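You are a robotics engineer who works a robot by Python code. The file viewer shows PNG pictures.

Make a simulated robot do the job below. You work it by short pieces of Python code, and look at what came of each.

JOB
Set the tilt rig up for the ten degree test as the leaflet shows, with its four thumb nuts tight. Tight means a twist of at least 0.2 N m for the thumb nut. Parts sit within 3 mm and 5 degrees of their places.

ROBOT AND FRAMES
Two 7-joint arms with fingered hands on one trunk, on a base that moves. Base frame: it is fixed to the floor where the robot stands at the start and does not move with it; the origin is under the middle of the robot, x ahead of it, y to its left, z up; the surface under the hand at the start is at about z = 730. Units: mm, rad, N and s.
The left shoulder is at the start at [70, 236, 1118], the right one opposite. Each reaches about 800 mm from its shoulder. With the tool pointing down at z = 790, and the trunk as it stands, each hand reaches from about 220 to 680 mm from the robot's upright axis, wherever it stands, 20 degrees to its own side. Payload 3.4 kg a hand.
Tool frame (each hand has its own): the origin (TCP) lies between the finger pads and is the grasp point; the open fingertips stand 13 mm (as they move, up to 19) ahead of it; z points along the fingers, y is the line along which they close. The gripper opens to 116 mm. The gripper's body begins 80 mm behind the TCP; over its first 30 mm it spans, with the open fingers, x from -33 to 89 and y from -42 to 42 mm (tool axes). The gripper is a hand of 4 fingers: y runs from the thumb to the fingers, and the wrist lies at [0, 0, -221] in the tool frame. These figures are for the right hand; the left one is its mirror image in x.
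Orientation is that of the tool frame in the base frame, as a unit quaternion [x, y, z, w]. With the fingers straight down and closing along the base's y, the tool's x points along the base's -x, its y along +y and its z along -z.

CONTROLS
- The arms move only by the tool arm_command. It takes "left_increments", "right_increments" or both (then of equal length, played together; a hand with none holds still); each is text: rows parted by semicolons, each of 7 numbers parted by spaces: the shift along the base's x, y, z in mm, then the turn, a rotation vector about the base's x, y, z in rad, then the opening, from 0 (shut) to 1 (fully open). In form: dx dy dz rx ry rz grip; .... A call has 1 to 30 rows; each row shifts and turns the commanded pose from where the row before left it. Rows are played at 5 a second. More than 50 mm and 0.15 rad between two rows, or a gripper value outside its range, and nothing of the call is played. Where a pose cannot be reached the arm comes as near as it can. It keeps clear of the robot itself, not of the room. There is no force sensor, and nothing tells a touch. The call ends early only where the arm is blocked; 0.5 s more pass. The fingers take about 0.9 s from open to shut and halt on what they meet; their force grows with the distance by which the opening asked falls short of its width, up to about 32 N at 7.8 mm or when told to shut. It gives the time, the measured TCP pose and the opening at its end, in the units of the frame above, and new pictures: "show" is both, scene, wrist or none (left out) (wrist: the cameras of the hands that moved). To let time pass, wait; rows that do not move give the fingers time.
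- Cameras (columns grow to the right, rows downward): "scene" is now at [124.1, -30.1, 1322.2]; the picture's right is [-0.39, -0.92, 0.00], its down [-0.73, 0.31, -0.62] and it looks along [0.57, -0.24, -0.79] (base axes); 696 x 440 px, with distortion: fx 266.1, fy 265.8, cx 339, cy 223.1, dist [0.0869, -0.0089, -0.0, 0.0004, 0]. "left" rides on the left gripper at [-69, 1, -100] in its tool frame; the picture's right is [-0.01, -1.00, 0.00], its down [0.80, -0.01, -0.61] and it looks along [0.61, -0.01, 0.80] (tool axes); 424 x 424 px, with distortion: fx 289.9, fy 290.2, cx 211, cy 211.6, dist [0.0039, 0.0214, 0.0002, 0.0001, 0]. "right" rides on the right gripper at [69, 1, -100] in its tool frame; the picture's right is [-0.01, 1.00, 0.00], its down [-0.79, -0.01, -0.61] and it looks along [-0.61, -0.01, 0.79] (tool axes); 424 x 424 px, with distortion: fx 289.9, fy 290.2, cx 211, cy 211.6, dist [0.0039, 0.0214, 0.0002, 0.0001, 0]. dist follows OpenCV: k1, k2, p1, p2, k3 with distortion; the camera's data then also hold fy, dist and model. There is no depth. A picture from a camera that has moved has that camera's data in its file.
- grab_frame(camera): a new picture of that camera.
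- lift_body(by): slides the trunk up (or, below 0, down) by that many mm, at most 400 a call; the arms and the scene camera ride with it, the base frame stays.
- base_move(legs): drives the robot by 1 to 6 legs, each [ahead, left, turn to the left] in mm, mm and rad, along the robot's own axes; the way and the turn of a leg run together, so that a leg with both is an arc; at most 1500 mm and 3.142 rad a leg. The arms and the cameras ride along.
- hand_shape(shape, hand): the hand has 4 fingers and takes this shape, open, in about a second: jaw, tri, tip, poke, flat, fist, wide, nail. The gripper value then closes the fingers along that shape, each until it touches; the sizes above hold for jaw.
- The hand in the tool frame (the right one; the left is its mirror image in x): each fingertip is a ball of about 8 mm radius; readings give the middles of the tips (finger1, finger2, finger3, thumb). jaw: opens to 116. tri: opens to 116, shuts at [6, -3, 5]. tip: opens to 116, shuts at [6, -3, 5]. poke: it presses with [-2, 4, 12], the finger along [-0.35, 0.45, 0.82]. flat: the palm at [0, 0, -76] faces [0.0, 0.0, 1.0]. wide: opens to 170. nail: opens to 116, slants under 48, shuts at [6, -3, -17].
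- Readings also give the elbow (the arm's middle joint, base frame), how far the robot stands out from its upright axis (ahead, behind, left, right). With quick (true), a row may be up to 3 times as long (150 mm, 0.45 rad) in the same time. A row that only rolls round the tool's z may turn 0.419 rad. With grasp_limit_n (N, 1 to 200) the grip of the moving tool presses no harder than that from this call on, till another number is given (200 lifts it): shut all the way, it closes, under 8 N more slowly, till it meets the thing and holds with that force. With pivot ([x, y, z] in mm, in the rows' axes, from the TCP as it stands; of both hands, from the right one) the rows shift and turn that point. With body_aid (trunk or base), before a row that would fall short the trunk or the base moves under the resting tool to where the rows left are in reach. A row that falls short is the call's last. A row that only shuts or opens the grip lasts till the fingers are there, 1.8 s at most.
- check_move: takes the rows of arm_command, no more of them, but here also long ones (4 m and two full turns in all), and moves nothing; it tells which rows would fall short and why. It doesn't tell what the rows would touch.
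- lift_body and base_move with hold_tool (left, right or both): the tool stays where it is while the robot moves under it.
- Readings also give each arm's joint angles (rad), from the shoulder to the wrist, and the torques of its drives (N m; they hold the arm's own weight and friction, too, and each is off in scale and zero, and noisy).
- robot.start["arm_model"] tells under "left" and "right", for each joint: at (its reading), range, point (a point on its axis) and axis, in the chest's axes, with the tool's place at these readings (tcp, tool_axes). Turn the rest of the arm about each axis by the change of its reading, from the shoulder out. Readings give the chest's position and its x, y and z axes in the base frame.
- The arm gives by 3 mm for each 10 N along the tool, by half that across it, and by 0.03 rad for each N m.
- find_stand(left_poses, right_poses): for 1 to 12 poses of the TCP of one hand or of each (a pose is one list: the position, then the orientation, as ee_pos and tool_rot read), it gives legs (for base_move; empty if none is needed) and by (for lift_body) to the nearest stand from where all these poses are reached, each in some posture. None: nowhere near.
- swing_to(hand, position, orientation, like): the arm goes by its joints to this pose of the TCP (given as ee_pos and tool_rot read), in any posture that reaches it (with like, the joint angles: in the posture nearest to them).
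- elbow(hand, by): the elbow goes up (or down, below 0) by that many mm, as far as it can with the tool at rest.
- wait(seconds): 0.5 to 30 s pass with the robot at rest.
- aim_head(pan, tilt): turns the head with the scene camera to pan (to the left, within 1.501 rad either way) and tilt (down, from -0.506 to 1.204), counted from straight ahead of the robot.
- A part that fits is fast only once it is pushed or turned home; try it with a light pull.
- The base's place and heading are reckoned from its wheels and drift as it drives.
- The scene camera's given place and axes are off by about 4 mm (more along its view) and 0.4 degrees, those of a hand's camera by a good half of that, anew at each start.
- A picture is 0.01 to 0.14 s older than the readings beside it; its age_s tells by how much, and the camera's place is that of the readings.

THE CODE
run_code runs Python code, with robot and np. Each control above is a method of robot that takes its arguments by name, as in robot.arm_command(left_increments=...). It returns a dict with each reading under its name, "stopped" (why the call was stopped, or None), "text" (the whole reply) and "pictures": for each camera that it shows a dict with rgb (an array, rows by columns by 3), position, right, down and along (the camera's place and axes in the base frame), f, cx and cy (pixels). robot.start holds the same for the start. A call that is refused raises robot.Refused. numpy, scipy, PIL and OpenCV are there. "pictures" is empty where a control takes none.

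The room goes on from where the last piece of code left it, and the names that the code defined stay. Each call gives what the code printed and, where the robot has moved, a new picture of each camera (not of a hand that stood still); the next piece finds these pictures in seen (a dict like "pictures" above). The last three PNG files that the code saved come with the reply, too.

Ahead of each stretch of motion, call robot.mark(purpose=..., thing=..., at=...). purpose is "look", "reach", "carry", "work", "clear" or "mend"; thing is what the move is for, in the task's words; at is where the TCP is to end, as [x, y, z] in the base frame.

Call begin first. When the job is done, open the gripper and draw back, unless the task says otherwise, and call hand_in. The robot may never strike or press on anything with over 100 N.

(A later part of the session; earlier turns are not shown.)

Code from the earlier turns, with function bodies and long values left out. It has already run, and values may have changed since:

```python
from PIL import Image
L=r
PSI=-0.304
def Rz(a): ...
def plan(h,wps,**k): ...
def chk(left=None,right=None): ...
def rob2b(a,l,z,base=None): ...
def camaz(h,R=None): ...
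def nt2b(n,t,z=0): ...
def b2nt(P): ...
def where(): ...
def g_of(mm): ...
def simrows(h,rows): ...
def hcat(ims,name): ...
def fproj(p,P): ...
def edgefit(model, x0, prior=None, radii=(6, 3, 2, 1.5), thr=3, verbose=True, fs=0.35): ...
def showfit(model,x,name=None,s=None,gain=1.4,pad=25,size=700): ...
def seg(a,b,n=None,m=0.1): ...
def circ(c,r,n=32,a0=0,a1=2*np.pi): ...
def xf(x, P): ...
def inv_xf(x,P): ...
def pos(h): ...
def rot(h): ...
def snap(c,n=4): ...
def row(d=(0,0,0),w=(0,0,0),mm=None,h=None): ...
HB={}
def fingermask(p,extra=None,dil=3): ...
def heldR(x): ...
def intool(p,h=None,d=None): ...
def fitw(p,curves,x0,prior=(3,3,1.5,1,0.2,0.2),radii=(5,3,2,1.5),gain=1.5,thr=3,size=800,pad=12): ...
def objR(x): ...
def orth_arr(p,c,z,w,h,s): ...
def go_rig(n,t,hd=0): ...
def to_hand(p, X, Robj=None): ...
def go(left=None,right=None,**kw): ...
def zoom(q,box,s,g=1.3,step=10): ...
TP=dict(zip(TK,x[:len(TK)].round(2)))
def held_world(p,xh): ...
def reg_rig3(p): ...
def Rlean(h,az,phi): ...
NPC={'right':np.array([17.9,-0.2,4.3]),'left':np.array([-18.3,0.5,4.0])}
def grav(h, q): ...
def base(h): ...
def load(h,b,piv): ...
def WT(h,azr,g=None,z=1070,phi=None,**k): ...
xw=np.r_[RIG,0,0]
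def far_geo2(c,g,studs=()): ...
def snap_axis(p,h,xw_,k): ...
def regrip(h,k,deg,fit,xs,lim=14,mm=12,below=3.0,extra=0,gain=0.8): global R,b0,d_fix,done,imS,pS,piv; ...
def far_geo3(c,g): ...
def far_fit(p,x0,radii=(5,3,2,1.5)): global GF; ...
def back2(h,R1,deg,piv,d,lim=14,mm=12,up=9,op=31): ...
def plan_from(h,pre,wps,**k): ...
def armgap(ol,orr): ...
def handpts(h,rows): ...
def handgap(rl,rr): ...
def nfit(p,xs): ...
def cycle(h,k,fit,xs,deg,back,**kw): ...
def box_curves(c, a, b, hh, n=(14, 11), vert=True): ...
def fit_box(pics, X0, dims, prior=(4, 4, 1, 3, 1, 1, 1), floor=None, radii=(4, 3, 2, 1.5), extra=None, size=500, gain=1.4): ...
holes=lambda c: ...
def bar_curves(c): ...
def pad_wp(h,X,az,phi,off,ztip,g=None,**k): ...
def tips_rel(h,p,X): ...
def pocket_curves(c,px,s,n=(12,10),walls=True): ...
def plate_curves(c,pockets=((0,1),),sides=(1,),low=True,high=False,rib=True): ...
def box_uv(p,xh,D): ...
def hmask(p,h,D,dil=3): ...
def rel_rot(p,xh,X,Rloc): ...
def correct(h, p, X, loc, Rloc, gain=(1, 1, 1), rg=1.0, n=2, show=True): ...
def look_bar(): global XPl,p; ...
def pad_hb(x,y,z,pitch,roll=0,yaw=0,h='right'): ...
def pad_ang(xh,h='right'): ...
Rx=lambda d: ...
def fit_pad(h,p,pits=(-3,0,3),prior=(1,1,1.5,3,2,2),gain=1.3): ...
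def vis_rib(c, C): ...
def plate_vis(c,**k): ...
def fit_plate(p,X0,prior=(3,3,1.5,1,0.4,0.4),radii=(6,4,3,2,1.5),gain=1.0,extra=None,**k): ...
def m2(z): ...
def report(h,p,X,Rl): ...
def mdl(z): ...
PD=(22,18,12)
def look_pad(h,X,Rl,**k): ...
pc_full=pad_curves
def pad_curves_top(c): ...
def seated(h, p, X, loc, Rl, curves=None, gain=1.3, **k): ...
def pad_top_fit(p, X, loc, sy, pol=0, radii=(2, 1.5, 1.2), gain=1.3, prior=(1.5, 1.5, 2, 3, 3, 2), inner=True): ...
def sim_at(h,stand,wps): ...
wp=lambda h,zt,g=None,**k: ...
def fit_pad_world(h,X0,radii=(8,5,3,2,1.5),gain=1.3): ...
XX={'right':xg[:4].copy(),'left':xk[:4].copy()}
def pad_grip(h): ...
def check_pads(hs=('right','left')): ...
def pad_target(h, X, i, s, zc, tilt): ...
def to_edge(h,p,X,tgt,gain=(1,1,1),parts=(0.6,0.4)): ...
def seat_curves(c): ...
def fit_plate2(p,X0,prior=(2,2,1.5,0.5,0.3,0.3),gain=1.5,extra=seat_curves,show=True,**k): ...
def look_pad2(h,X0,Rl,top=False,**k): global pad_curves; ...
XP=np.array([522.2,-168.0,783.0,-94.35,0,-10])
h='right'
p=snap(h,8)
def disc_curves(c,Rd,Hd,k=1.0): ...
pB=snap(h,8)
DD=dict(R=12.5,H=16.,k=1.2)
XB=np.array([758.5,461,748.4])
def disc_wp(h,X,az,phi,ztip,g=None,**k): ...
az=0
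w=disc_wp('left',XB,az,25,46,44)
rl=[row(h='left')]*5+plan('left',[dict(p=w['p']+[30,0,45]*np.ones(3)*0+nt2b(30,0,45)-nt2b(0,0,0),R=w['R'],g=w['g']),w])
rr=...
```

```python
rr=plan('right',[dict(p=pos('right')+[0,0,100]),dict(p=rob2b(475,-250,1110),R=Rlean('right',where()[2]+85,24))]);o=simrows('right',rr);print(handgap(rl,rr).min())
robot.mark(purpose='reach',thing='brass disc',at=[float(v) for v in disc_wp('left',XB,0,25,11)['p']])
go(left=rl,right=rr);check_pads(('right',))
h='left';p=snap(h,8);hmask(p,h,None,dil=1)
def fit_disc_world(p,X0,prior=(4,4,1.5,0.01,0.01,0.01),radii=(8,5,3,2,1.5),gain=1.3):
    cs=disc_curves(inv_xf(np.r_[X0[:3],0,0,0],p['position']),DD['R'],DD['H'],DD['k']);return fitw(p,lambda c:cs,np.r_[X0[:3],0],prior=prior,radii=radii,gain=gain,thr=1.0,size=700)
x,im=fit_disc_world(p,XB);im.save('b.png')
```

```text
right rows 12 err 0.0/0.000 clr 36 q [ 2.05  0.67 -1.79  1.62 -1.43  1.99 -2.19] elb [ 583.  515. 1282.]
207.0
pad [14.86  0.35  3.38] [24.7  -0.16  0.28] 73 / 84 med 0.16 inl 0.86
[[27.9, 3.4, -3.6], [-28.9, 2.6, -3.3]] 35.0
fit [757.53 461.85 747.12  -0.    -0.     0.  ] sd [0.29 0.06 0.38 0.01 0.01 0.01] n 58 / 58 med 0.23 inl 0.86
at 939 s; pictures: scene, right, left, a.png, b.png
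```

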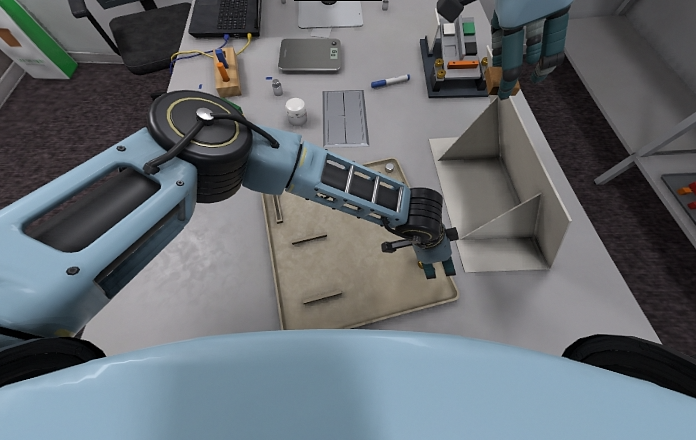

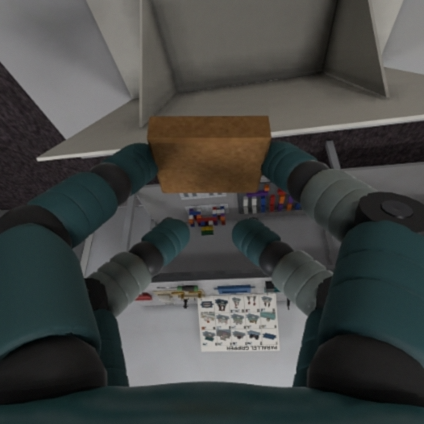

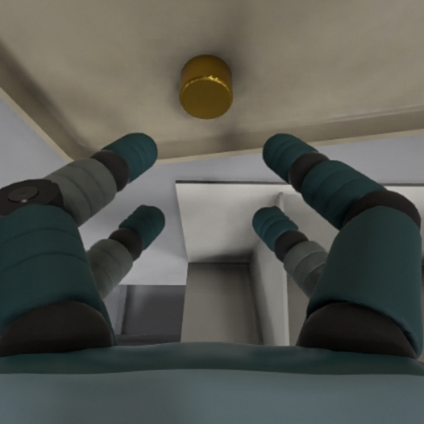

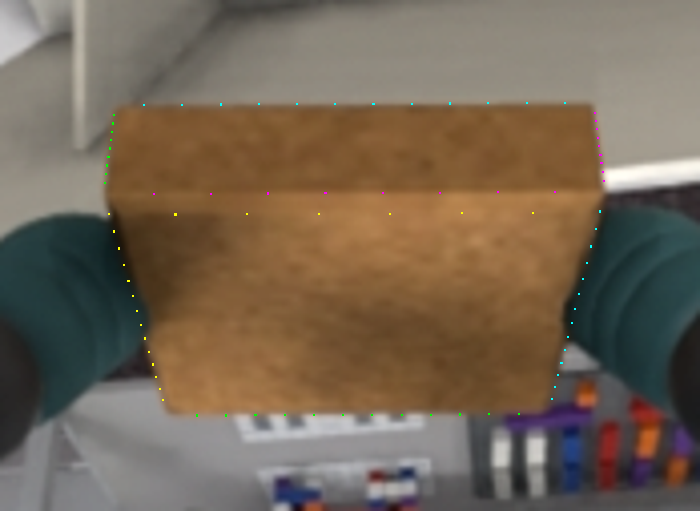

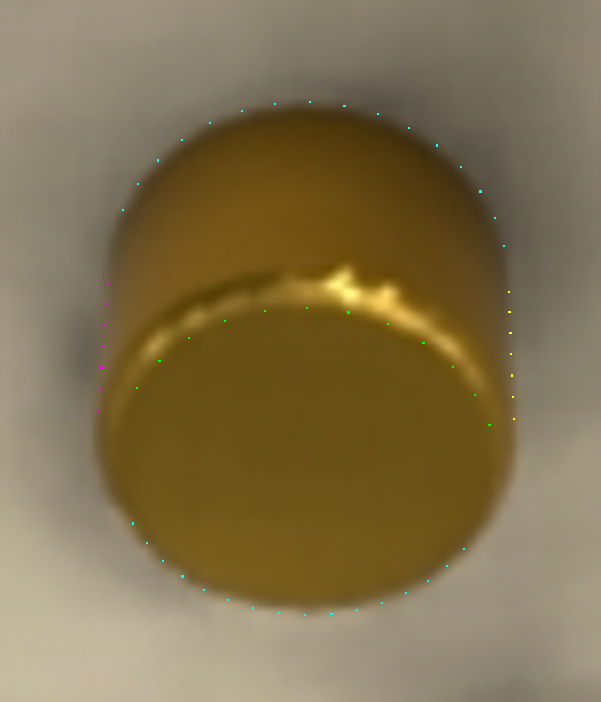

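```python
XB=x[:3].copy();w=disc_wp(h,XB,0,25,10.8,35)
go(left=plan(h,[dict(p=w['p']+[0,0,12],R=w['R'],g=g_of(38)),dict(w,v=12)]))
p=snap(h,8);hmask(p,h,None,dil=0);x,im=fit_disc_world(p,XB,radii=(6,4,3,2,1.5));im.save('b.png');XB=x[:3].copy()
print(tips_rel(h,p,np.r_[XB,0]).tolist(),inv_xf(np.r_[XB,0,0,0],p['tp']+p['tR'].apply(NPC[h])),base(h))
```

```text
fit [756.99 461.82 745.36   0.    -0.     0.  ] sd [0.27 0.07 0.23 0.01 0.01 0.01] n 53 / 58 med 0.21 inl 0.81
[[2.4, 25.9, -4.4], [-32.3, 26.1, 11.7], [-32.5, -24.6, 10.7], [2.1, -22.9, -4.8]] [ 1.61  1.3  -3.71] [ 3.23 -0.66 -1.87  0.59  0.27  0.62  0.29]
at 940 s; pictures: scene, left, b.png
```

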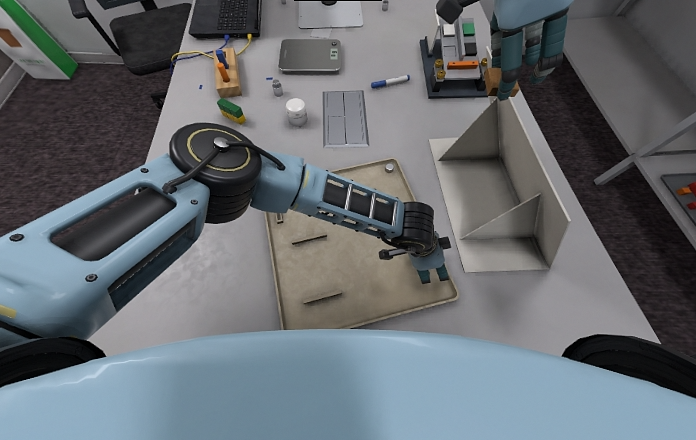

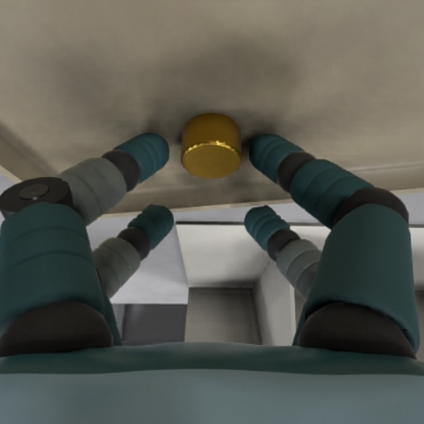

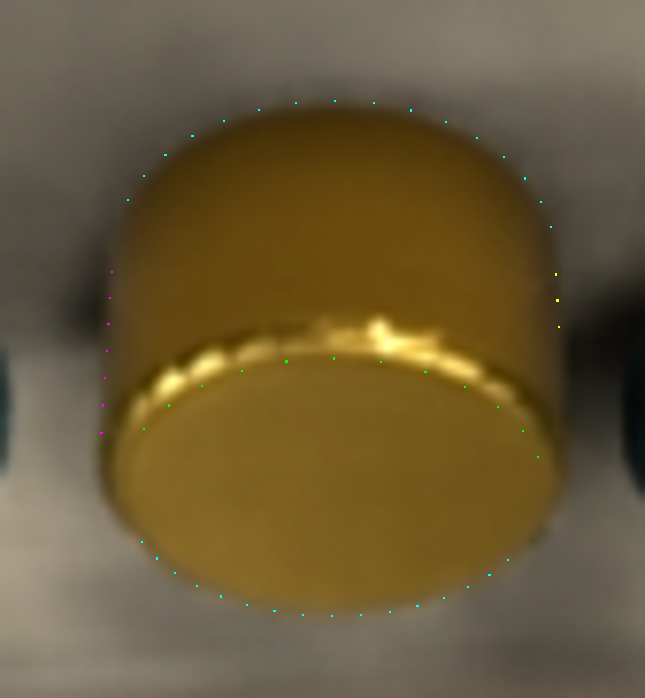

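```python
def disc_curves(c,Rd,Hd,k=1.0):
    an=np.arctan2(c[1],c[0]);D=np.hypot(c[0],c[1]);t=np.arccos(min(Rd/D,0.9));o=[]
    o+=[circ([0,0,-Hd],Rd,14,an-t+0.15,an+t-0.15)]+[seg([Rd*np.cos(an+s*t),Rd*np.sin(an+s*t),-k],[Rd*np.cos(an+s*t),Rd*np.sin(an+s*t),-Hd],8,0.08) for s in(1,-1)]
    o+=[circ([0,0,-k],Rd,6,an+s*t,an+s*(t+0.55)) for s in(1,-1)]
    steep=c[2]>D+Rd
    o.append(circ([0,0,-k if steep else 0],Rd if steep else Rd-k,14,an+np.pi-0.9,an+np.pi+0.9))
    o.append(circ([0,0,0],Rd-k,10,an-t+0.3,an+t-0.3));return o
cc=inv_xf(np.r_[XB,0,0,0],p['position']);p['mask']=fingermask(p,dil=1)
for kk in(0.8,1.2):
    mdl=lambda z:[(p,xf(np.r_[z[:3],0],C)) for C in disc_curves(cc,12.5,z[3],kk)]
    z=edgefit(mdl,np.r_[XB[0]+1,XB[1],746.6,15.3],prior=(3,3,2,1),radii=(3,2,1.5),thr=0.8);print(tips_rel(h,p,np.r_[z[:3],0]).tolist())
showfit(mdl,z,'b.png',gain=1.6,size=800)
ps=snap('scene',8);XS=np.array([798.,170.,747.4]);cs_=inv_xf(np.r_[XS,0,0,0],ps['position'])
m2=lambda z:[(ps,xf(np.r_[z[:2],732.4+z[3],0],C)) for C in disc_curves(cs_,z[2],z[3],1.0)]
z2=edgefit(m2,np.r_[798,171,12.5,15.3],prior=(3,3,1,1),radii=(2,1.5,1),thr=1)
```

```text
fit [758.35 461.84 745.92  15.  ] sd [0.37 0.04 0.25 0.2 ] n 66 / 66 med 0.13 inl 0.85
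[[1.0, 25.9, -5.0], [-33.7, 26.1, 11.1], [-33.9, -24.6, 10.1], [0.7, -22.9, -5.4]]
fit [758.55 461.84 746.35  15.2 ] sd [0.33 0.04 0.24 0.17] n 65 / 66 med 0.1 inl 0.94
[[0.8, 25.9, -5.4], [-33.9, 26.1, 10.7], [-34.1, -24.7, 9.7], [0.5, -22.9, -5.8]]
fit [799.76 170.99  11.4   14.82] sd [0.42 0.55 0.3  0.77] n 66 / 66 med 0.27 inl 0.83
at 940 s; pictures: b.png
```

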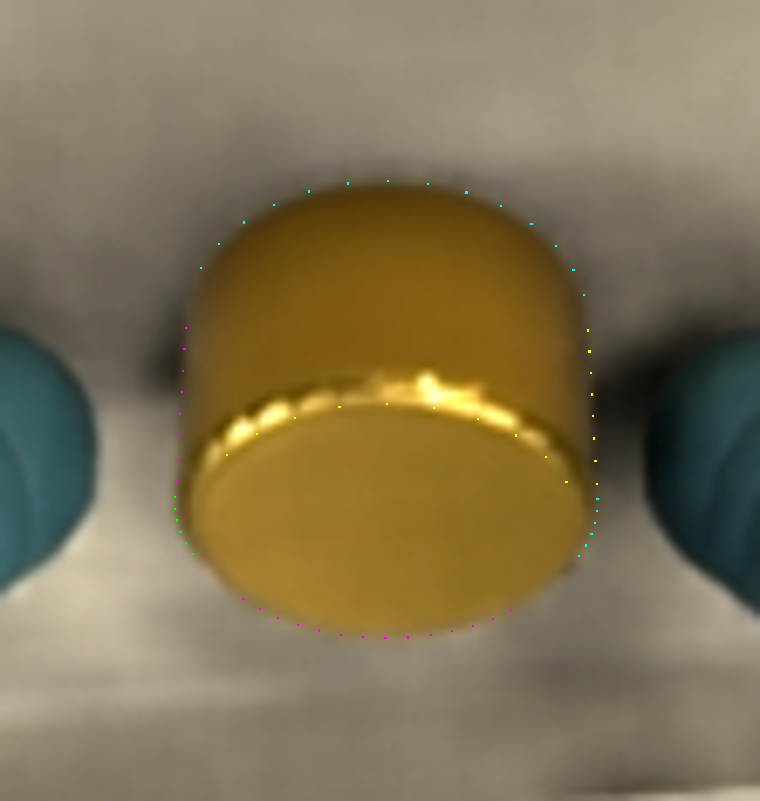

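```python
pB['mask']=np.zeros((424,424),bool);pB['mask'][:3]=True
cb=inv_xf(np.r_[758.5,462,748,0,0,0],pB['position']);print(cb,held_world(pB,HB['right']))
for zt in(747.5,749.0):
    an=np.arctan2(cb[1],cb[0])
    m3=lambda z:[(pB,xf(np.r_[z[:2],zt,0],circ([0,0,-1.2],z[2],40,an+np.pi-1.35,an+np.pi+1.35)))]
    z3=edgefit(m3,np.r_[759.5,463,12.3],prior=(3,3,1),radii=(6,4,2,1.5),thr=1)
showfit(m3,z3,'b.png',gain=1.4,size=800)
```

```text
[ 19.17 -37.89  93.69] [ 750.99  515.37  770.41 -163.18    0.74   -0.11]
fit [758.39 463.32  11.13] sd [0.06 0.12 0.1 ] n 38 / 40 med 0.08 inl 1.0
fit [758.7  462.7   10.96] sd [0.06 0.12 0.1 ] n 38 / 40 med 0.08 inl 1.0
at 940 s; pictures: b.png
```

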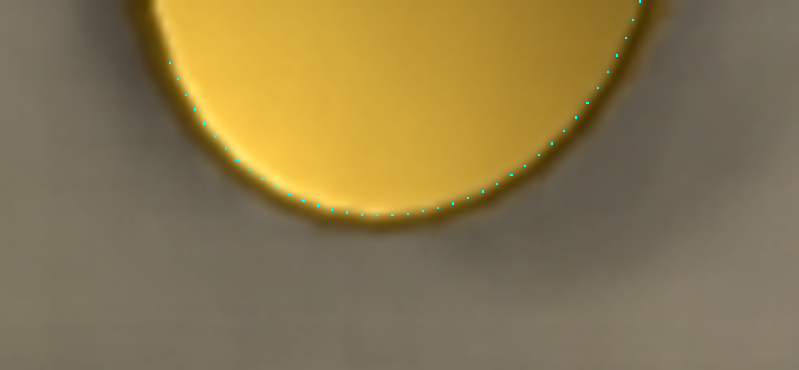

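```python
DD.update(R=12.45,H=15.2,k=1.3);XB=np.array([758.8,461.84,746.7])
d=objR(np.r_[XB,0]).apply([0.2,-1.4,0])
go(left=[row(d,mm=30,h=h)]+[row(mm=11,h=h)]*3,grasp_limit_n=14)
dcur=lambda c:disc_curves(c,DD['R'],DD['H'],DD['k'])
def fit_disc(h,p=None,prior=(1.5,1.5,1.5,3,3,0.01),gain=1.6):
    p=p or snap(h,8);q=intool(p);q['mask']=fingermask(p,dil=2);x0=HB[h];cs=dcur(heldR(x0).T@(q['position']-x0[:3]))
    mdl=lambda x:[(q,C@heldR(x).T+x[:3]) for C in cs]
    HB[h]=edgefit(mdl,x0,prior=prior,radii=(4,3,2,1.5),thr=0.8);print('tips',pad_grip(h),L[h+'_finger_gap']);return p,showfit(mdl,HB[h],None,gain=gain,size=650)[0]
p=snap(h,8);HB[h]=to_hand(p,nt2b(*XB));print(HB[h]);p,im1=fit_disc(h,p)
robot.mark(purpose='carry',thing='brass disc',at=[float(v) for v in rob2b(400,200,1070)])
go(left=[row((0,0,4),h=h),row((0,0,9),h=h),row((0,0,12),h=h)]);p,im2=fit_disc(h);hcat([im1,im2],'a.png')
```

```text
[-16.44   0.93  -0.51  -0.08 -25.03   0.02]
fit [-16.05   0.58  -0.81   2.11 -22.24   0.02] sd [0.16 0.11 0.36 0.59 0.46 0.01] n 42 / 66 med 0.19 inl 0.95
tips [[-1.2, -16.9, -4.9], [0.1, 17.7, -6.0]] 20.3
fit [-15.83   0.33  -0.45   1.32 -23.34   0.02] sd [0.15 0.12 0.33 0.68 0.56 0.01] n 45 / 66 med 0.14 inl 0.87
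tips [[-1.4, -17.1, -4.9], [-0.2, 17.5, -5.5]] 21.3
at 943 s; pictures: scene, left, a.png
```

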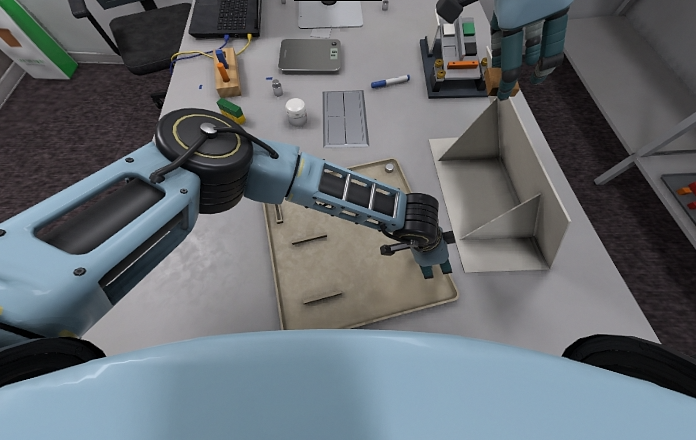

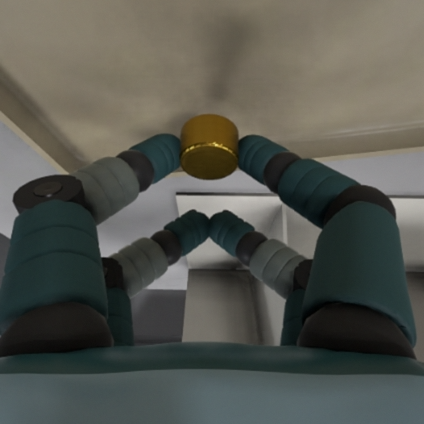

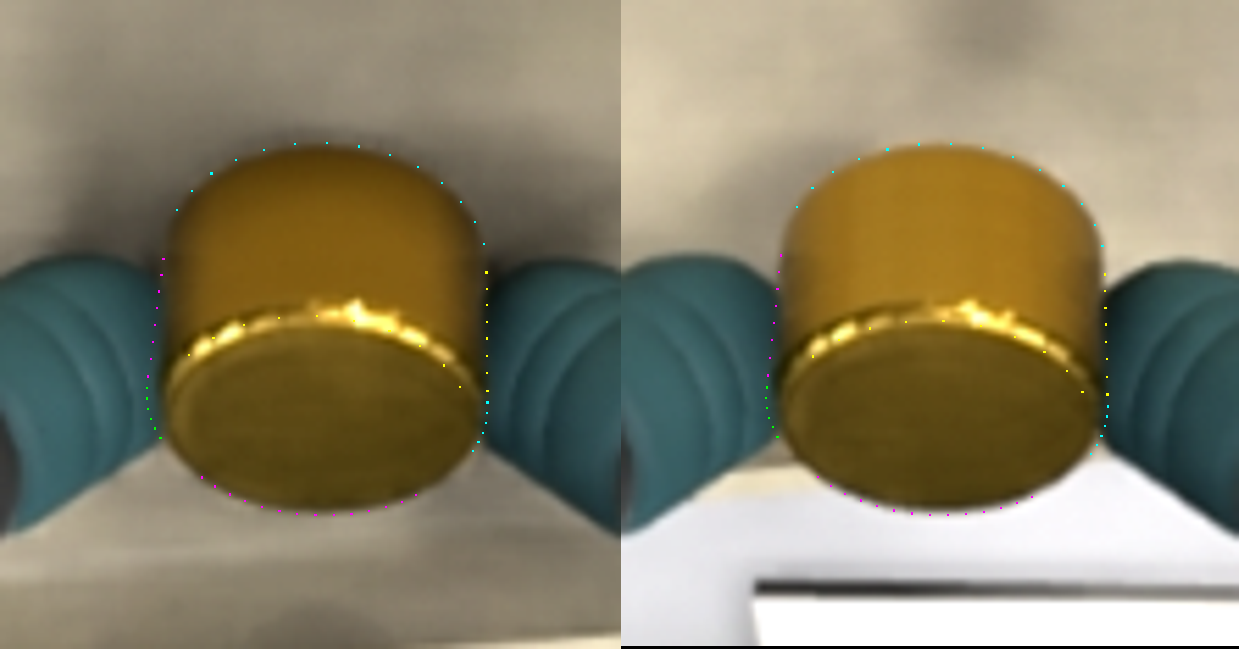

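```python
dcur=lambda c:disc_curves(c,DD['R'],DD['H'],DD['k'])[:-1]
HB[h]=np.array([-16.2,0.2,-0.5,0,-25,0.])
pl=pos(h);rl=plan(h,[dict(p=pl+nt2b(25,0,60)-nt2b(0,0,0)),WT(h,0,phi=25)]);print(handgap(rl,None).min());o=simrows(h,rl)
go(left=rl);p,im=fit_disc(h,prior=(1,1,1,1.5,2,0.01));im.save('b.png');check_pads(('right',))
ps=snap('scene',8);TREF=orth_arr(ps,(930,360),744,480,480,1.0);Image.fromarray(np.clip(TREF*1.2,0,255).astype(np.uint8)).save('c.png');print(L['stands out'])
```

```text
194.0
left rows 15 err 0.0/0.000 clr 150 q [ 1.78  0.79 -1.58  1.65 -1.05  1.97 -0.6 ] elb [1377.  470. 1226.]
fit [-16.24   0.26  -1.34   0.35 -25.76   0.  ] sd [0.16 0.21 0.45 1.08 1.13 0.01] n 30 / 56 med 0.18 inl 0.97
tips [[-0.3, -17.1, -5.9], [0.5, 17.3, -5.4]] 20.8
pad [14.51  0.39  3.08] [24.03  0.13 -0.51] 73 / 84 med 0.12 inl 0.85
[[27.0, 3.5, -2.6], [-27.7, 2.5, -3.4]] 35.6
[552.0, 263.0, 479.0, 451.0]
at 947 s; pictures: scene, left, b.png, a.png, c.png
```

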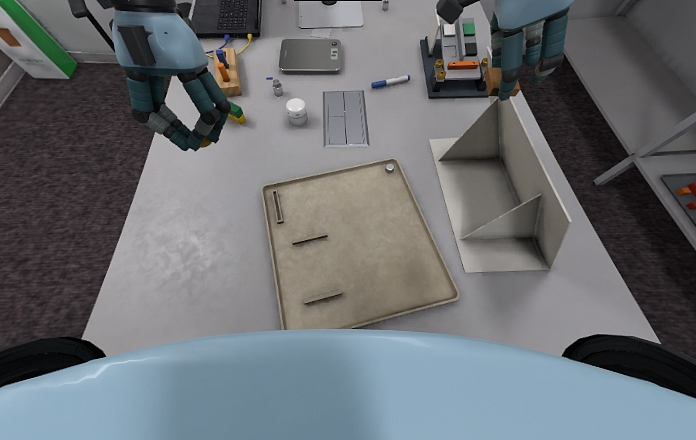

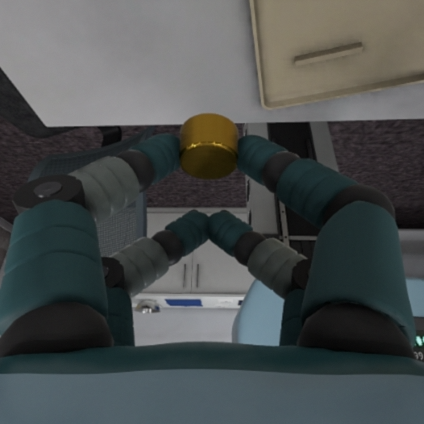

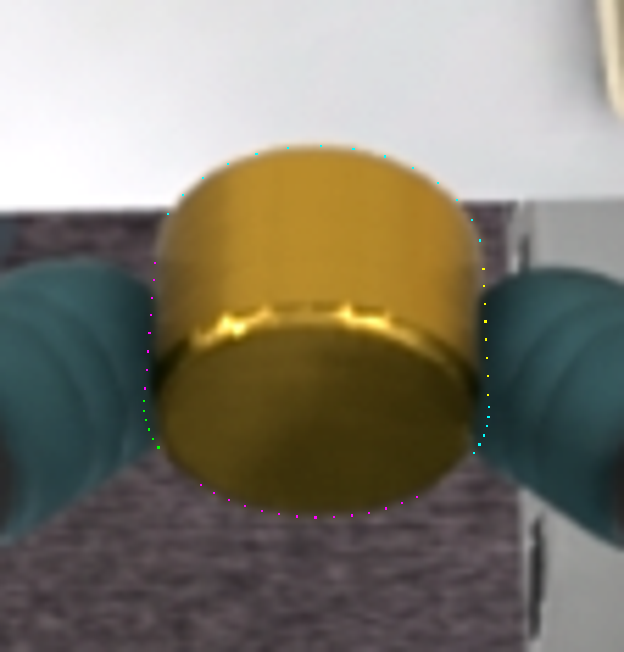

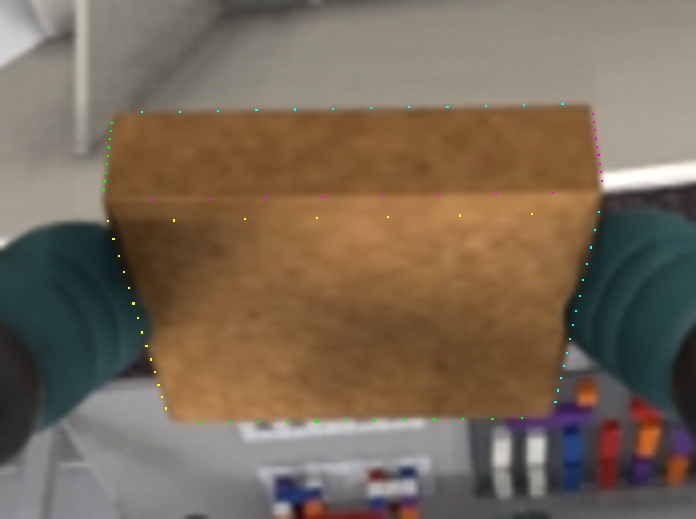

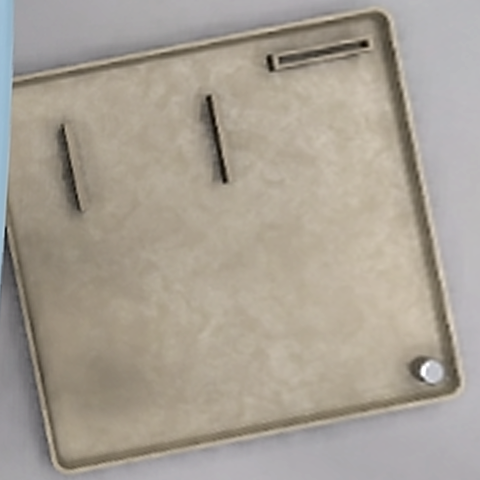

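```python
robot.mark(purpose='carry',thing='cork pad and brass disc',at=[float(v) for v in xf(XP,[[84.6,31,10]])[0]])
ps=go_rig(108,-255);im=reg_rig3(ps);im.save('b.png');check_pads(('right',));pD,im=fit_disc('left',prior=(1,1,1,1.5,2,0.01))
up=objR(XP).apply([0,0,1]);P,Rt=pad_target('right',XP,0,1,34,6.5)
rr=plan('right',[dict(p=(pos('right')+P+up*50)/2,R=Rlean('right',130,20),n=4),dict(p=P+up*45,R=Rt),dict(p=P,R=Rt)]);o=simrows('right',rr);print(handgap(None,rr),np.degrees(camaz('right',Rt)-PSI));chk(None,rr)
print([inv_xf(xw,a[0]).round() for a in handpts('right',rr)[-7:]])
```

```text
match 0.94 -0.5
coarse [ 528.22 -232.03  741.3   -93.7 ]
fit [ 526.25 -229.75  741.33  -94.02   -0.     -0.  ] sd [0.21 0.17 0.27 0.11 0.01 0.01] n 138 / 138 med 0.13 inl 1.0
reg PSI -0.514 ORG [-219.08  183.15    0.  ] res [0. 0. 0.]
robot [ 106.48 -245.18   -0.06]
pad [14.86  0.99  3.16] [25.59  0.55  0.95] 72 / 84 med 0.09 inl 0.88
[[27.1, 3.8, -2.5], [-27.9, 3.3, -2.3]] 35.7
fit [-16.46   0.02  -1.26   0.09 -25.33   0.  ] sd [0.15 0.21 0.45 1.11 1.16 0.01] n 31 / 56 med 0.11 inl 0.9
tips [[0.0, -16.7, -6.2], [0.3, 17.4, -5.5]] 20.3
right rows 15 err 30.3/0.102 clr 228 q [ 1.72  0.03 -2.15  1.64 -1.78  1.18 -2.99] elb [ 450. -465. 1208.]
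[339. 322. 303. 285. 270. 256. 243. 231. 223. 209. 192. 178. 164. 163. 167.] 179.72822444365124
right every row is in reach
right fingertips at the last pose, as now bent (base frame): [[148.0, -279.0, 824.0], [173.0, -304.0, 841.0], [155.0, -333.0, 846.0], [118.0, -324.0, 834.0]]
[array([ 53.,  57., 218.]), array([ 33.,  54., 199.]), array([ 13.,  51., 181.]), array([ -6.,  48., 162.]), array([-22.,  45., 140.]), array([-23.,  45., 110.]), array([-20.,  45.,  98.])]
at 958 s; pictures: scene, right, left, b.png, a.png
```

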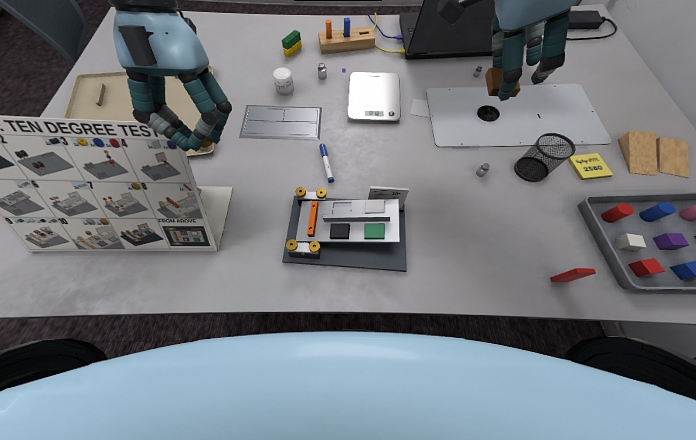

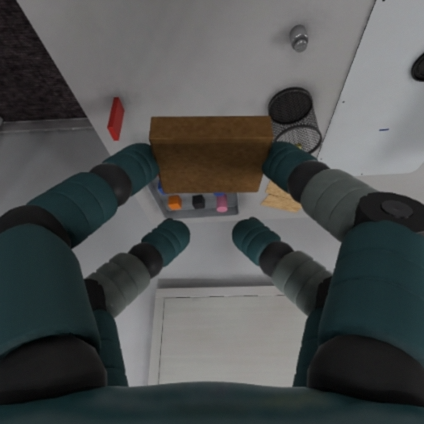

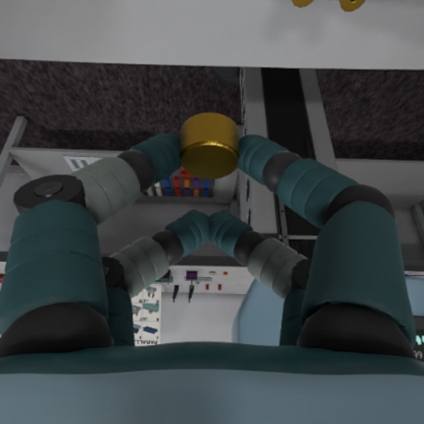

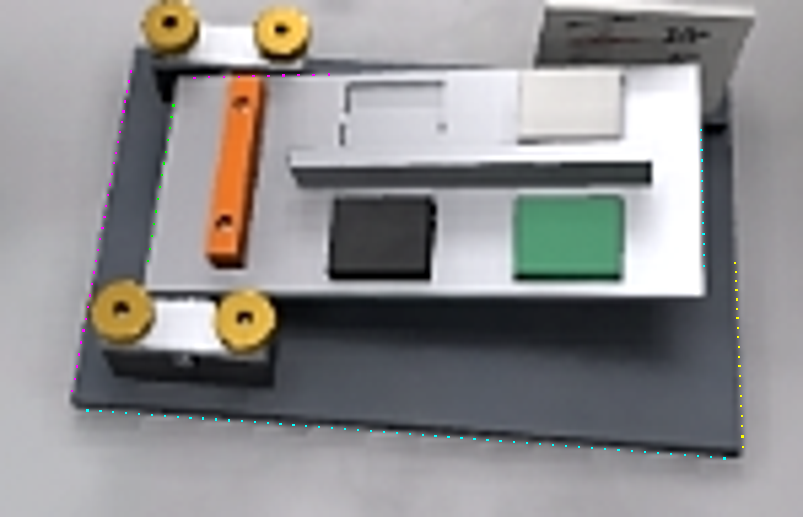

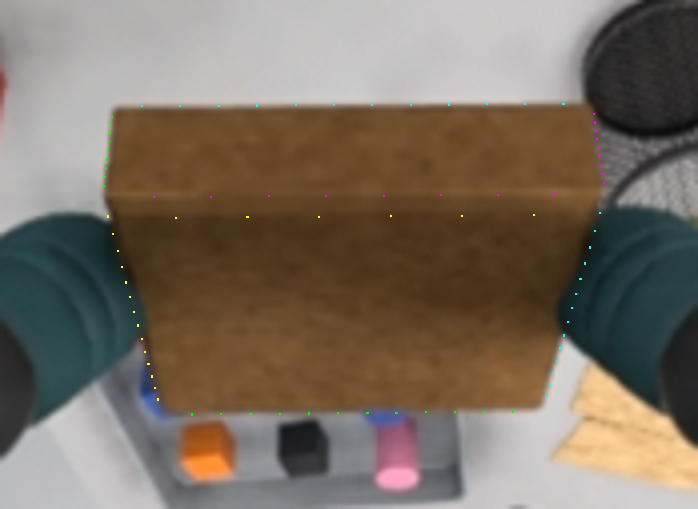

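```python
h='right';robot.mark(purpose='carry',thing='cork pad',at=[float(v) for v in P-up*24])
go(right=rr);print(L['right_joint angles'],pos(h)-P,(rot(h)*Rt.inv()).as_rotvec().round(3),b2nt(L['right_elbow']))
KC=dict(sides=(1,),pockets=((0,1),),low=True,high=False);RZ=Rz(np.pi)
p,XPr=look_pad2(h,XP,RZ,**KC)
```

```text
[1.737, 0.03, -2.157, 1.651, -1.785, 1.178, -2.976] [ 0.55 -1.29 -1.04] [-0. -0. -0.] [ 451.53 -464.35 1210.4 ]
pad [14.42  0.64  3.54] [24.15  0.39 -0.14] 76 / 84 med 0.13 inl 0.99
fit [ 521.27 -168.13  783.43  -94.1     0.2    -9.96] sd [0.11 0.07 0.18 0.06 0.1  0.08] n 132 / 342 med 0.59 inl 0.52
top [85.4  33.21 32.14] rot [-5.23  0.22  0.77]
corners [[63.6, 13.9, 21.9], [107.6, 14.5, 21.7], [63.1, 49.7, 18.6], [107.1, 50.3, 18.5]]
tips [[58.0, 28.7, 30.3], [66.6, 64.5, 44.2], [103.9, 64.3, 43.2], [112.5, 31.2, 29.3]]
at 962 s; pictures: scene, right, b.png, a.png
```

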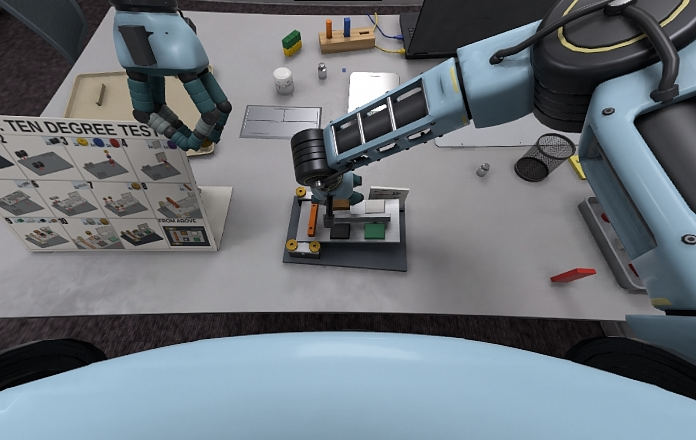

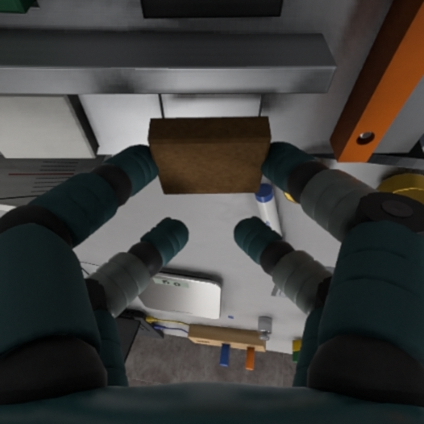

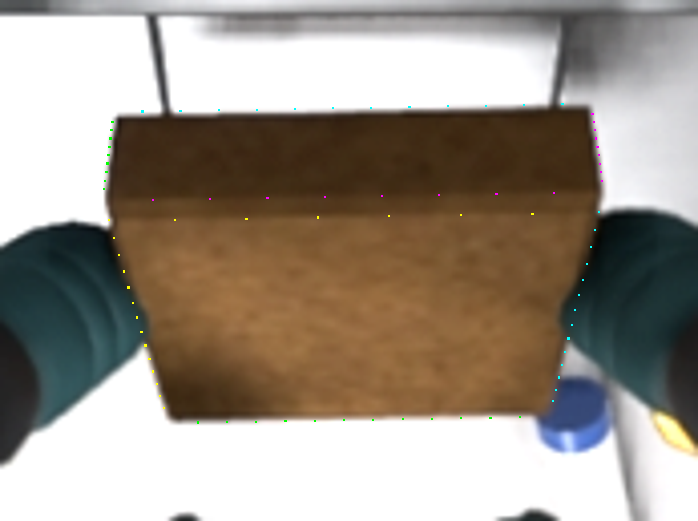

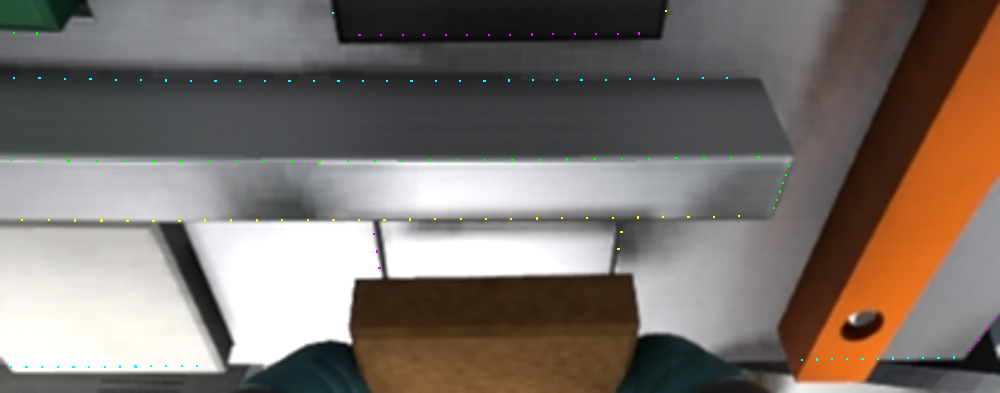

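```python
SEAT={'green':np.array([164.8,-31.3,8.9]),'black':np.array([84.45,-31.4,8.8]),'white':np.array([164.23,31.24,9.1])}
def boxes():
    return [(np.array([TP['r0'],-4.4,0]),np.array([TP['r1'],4.4,21.7])),(np.array([10.2,-45,0]),np.array([24.9,45.5,16]))]+[(l-[22,18,12],l+[22,18,0]) for l in SEAT.values()]
def vis_all(c,C,grow=1.5):
    k=np.ones(len(C),bool);d=c-C;Ln=np.linalg.norm(d,axis=1);d=d/Ln[:,None]
    for lo,hi in boxes():
        own=((C>lo-0.3)&(C<hi+0.3)).all(1)
        t0=(lo-grow-C)/d;t1=(hi+grow-C)/d;a=np.minimum(t0,t1).max(1);b=np.maximum(t0,t1).min(1)
        k&=~((b>a)&(b>4)&~own)
    return k
def seat_curves(c):
    o=[]
    for loc in SEAT.values():
        a,b,k=22,18,1.25;cl=c-loc
        for i in(1,-1):
            if i*cl[0]<a: o.append(seg([i*a,-b,-k],[i*a,b,-k],12,0.07)+loc if abs(i*a-cl[0])<cl[2] else seg([i*(a-k),-b+k,0],[i*(a-k),b-k,0],12,0.07)+loc)
            if i*cl[1]<b: o.append(seg([-a,i*b,-k],[a,i*b,-k],14,0.07)+loc if abs(i*b-cl[1])<cl[2] else seg([-a+k,i*(b-k),0],[a-k,i*(b-k),0],14,0.07)+loc)
    for e in('r0','r1'): o.append(seg([TP[e],-TP['rw'],TP['rh']],[TP[e],TP['rw'],TP['rh']],6,0.15))
    return o
def plate_model(c,**k):
    cs=plate_curves(c,**k)+seat_curves(c);return [(C,vis_all(c,C)) for C in cs]
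def fit_plate3(p,X0,prior=(2,2,1.5,0.3,0.15,0.15),gain=1.2,radii=(4,3,2,1.5,1.2),**k):
    cs=plate_model(inv_xf(X0,p['position']),**k);mdl=lambda x:[(p,xf(x,C),v) for C,v in cs]
    x=edgefit(mdl,X0,prior=prior,radii=radii,thr=2,fs=0.5)
    def m2(x):
        o=[]
        for q,C,v in mdl(x):
            uv=fproj(q,C);k_=v&(uv>0).all(1)&(uv<423).all(1);ij=np.clip(uv.round().astype(int),0,423);o.append((q,C,k_&~q['mask'][ij[:,1],ij[:,0]]))
        return o
    return x,showfit(m2,x,None,gain=gain,size=1500,pad=8)[0]
for X0 in(XP,XPr):
    X,im=fit_plate3(p,X0,**KC);report(h,p,X,RZ)
im.save('a.png')
```

```text
fit [ 521.32 -168.11  783.41  -94.11    0.19   -9.89] sd [0.11 0.06 0.17 0.06 0.08 0.07] n 125 / 384 med 0.37 inl 0.66
top [85.37 33.17 32.27] rot [-5.22  0.15  0.77]
corners [[63.6, 13.9, 22.0], [107.6, 14.4, 21.9], [63.1, 49.7, 18.8], [107.1, 50.3, 18.6]]
tips [[57.9, 28.7, 30.4], [66.6, 64.4, 44.3], [103.9, 64.3, 43.4], [112.5, 31.2, 29.5]]
fit [ 521.34 -168.12  783.37  -94.08    0.27   -9.87] sd [0.11 0.06 0.17 0.06 0.08 0.07] n 126 / 384 med 0.34 inl 0.66
top [85.38 33.16 32.3 ] rot [-5.3   0.13  0.75]
corners [[63.6, 13.8, 22.1], [107.6, 14.4, 22.0], [63.1, 49.7, 18.7], [107.1, 50.3, 18.6]]
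tips [[57.9, 28.7, 30.4], [66.6, 64.5, 44.3], [103.9, 64.3, 43.4], [112.5, 31.1, 29.5]]
at 962 s; pictures: a.png
```

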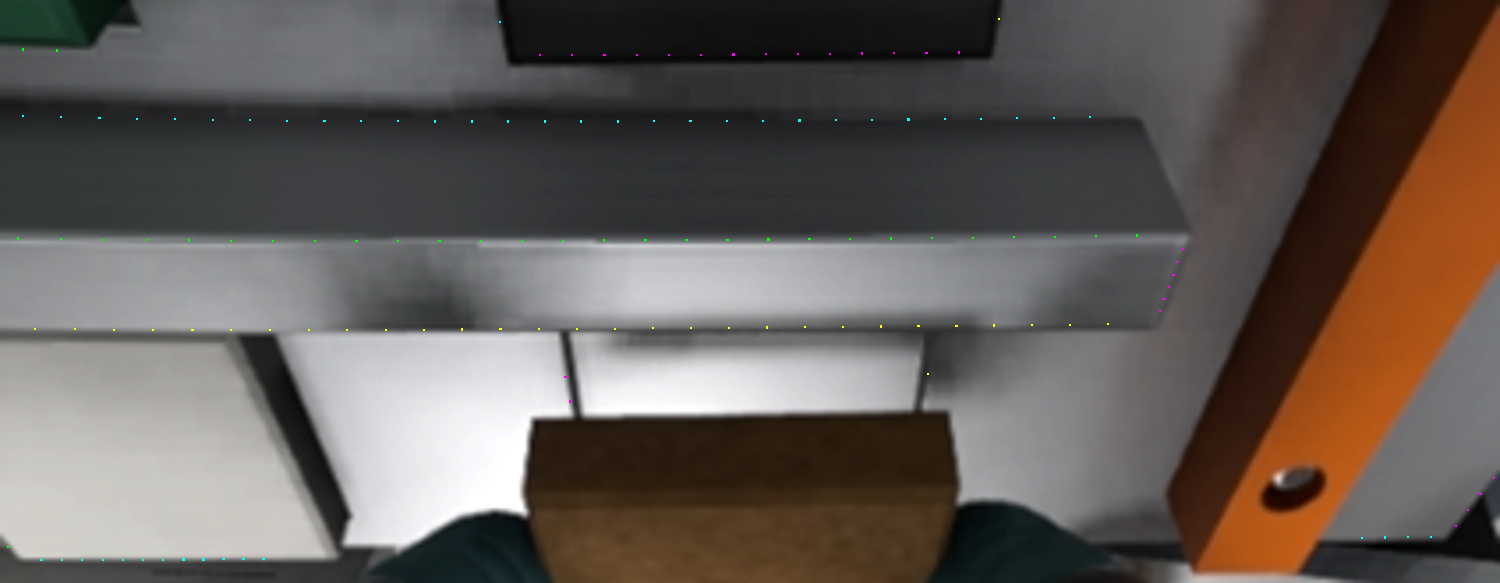

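```python
XPr=X;go(right=correct(h,p,XPr,[84.6,31.9,16.3],Rx(-6.0)*RZ,rg=0.9))
def look_pad3(h,X0,Rl,fit=True,**k):
    p=snap(h,8)
    if fit: im=fit_pad(h,p,pits=(0,2),gain=1.8);im.save('b.png')
    hmask(p,h,PD);X,im=fit_plate3(p,np.r_[X0[:4],0,-10],**k);im.save('a.png');report(h,p,X,Rl);return p,X
p,XPr=look_pad3(h,XPr,RZ,**KC)
```

```text
pad [14.36  0.68  3.53] [24.53  0.48 -0.09] 55 / 84 med 0.18 inl 0.85
fit [ 519.97 -168.04  784.68  -94.06    0.16   -9.89] sd [0.16 0.09 0.21 0.1  0.11 0.13] n 92 / 384 med 0.46 inl 0.65
top [85.04 31.06 15.73] rot [-6.31 -0.06  0.33]
corners [[63.2, 11.7, 5.8], [107.2, 12.0, 5.8], [63.0, 47.5, 1.8], [107.0, 47.8, 1.8]]
tips [[57.6, 26.7, 13.8], [66.5, 62.6, 27.3], [103.8, 62.1, 26.5], [112.2, 28.8, 13.0]]
at 964 s; pictures: scene, right, b.png, a.png
```

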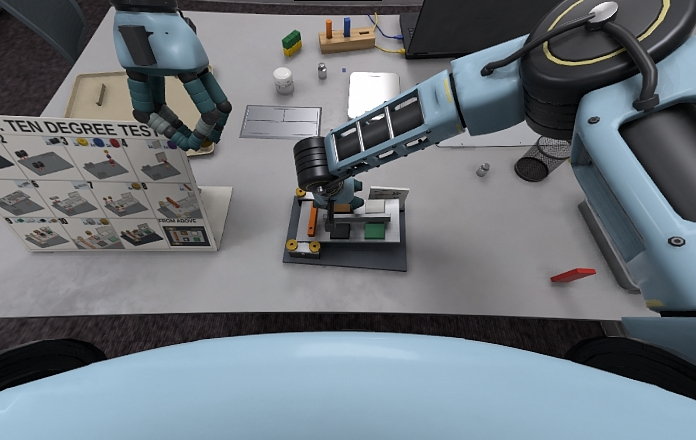

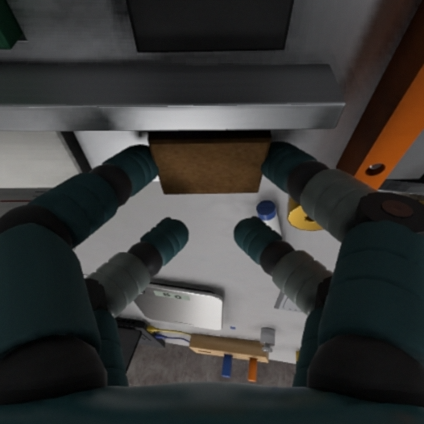

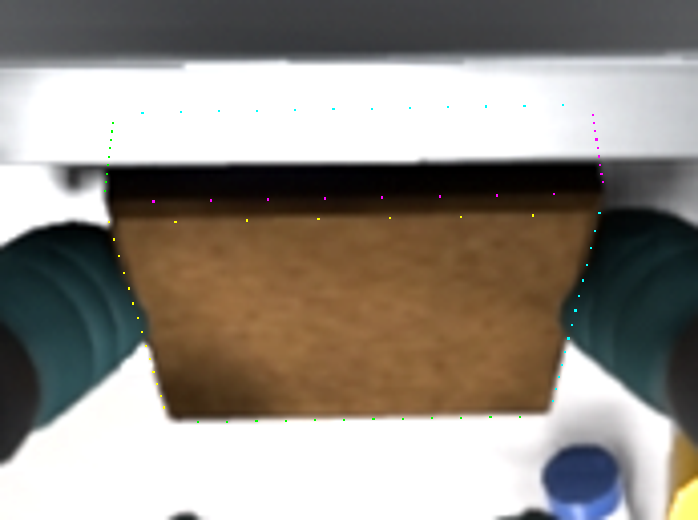

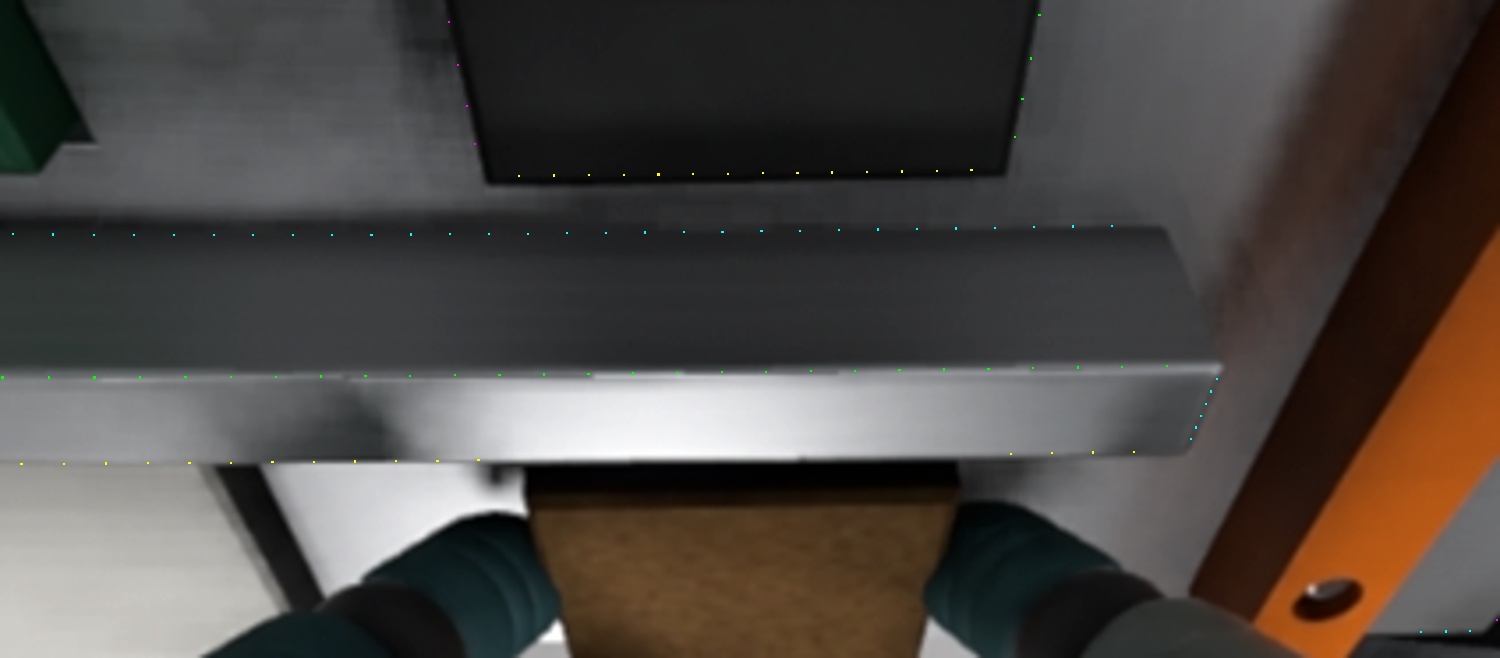

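```python
Rp=objR(XPr);b0=base(h)
go(right=[row(Rp.apply([-0.4,0.9,-0.8]),h=h),row(Rp.apply([0,0,-2.2]),h=h),row(Rp.apply([0,0,-1.8]),h=h)])
p,XPr=look_pad3(h,XPr,RZ,fit=False,**KC);print(load(h,b0,[10,0,10]))
q=intool(p);showfit(lambda x:[(q,C@heldR(x).T+x[:3]) for C in pc_full(heldR(x).T@(q['position']-x[:3]))],HB[h],'b.png',gain=1.6)
```

```text
fit [ 518.36 -170.3   790.17  -94.6    -0.15  -10.16] sd [0.17 0.08 0.24 0.1  0.12 0.13] n 69 / 384 med 0.37 inl 0.64
top [81.72 36.06  6.96] rot [-5.78  0.11  0.88]
corners [[60.0, 16.6, -3.1], [104.0, 17.3, -3.2], [59.4, 52.4, -6.7], [103.4, 53.1, -6.8]]
tips [[54.3, 31.4, 5.1], [62.9, 67.3, 18.9], [100.2, 67.2, 17.9], [108.9, 34.1, 4.1]]
(array([1. , 0.2, 1.9]), 0.007)
at 965 s; pictures: scene, right, a.png, b.png
```

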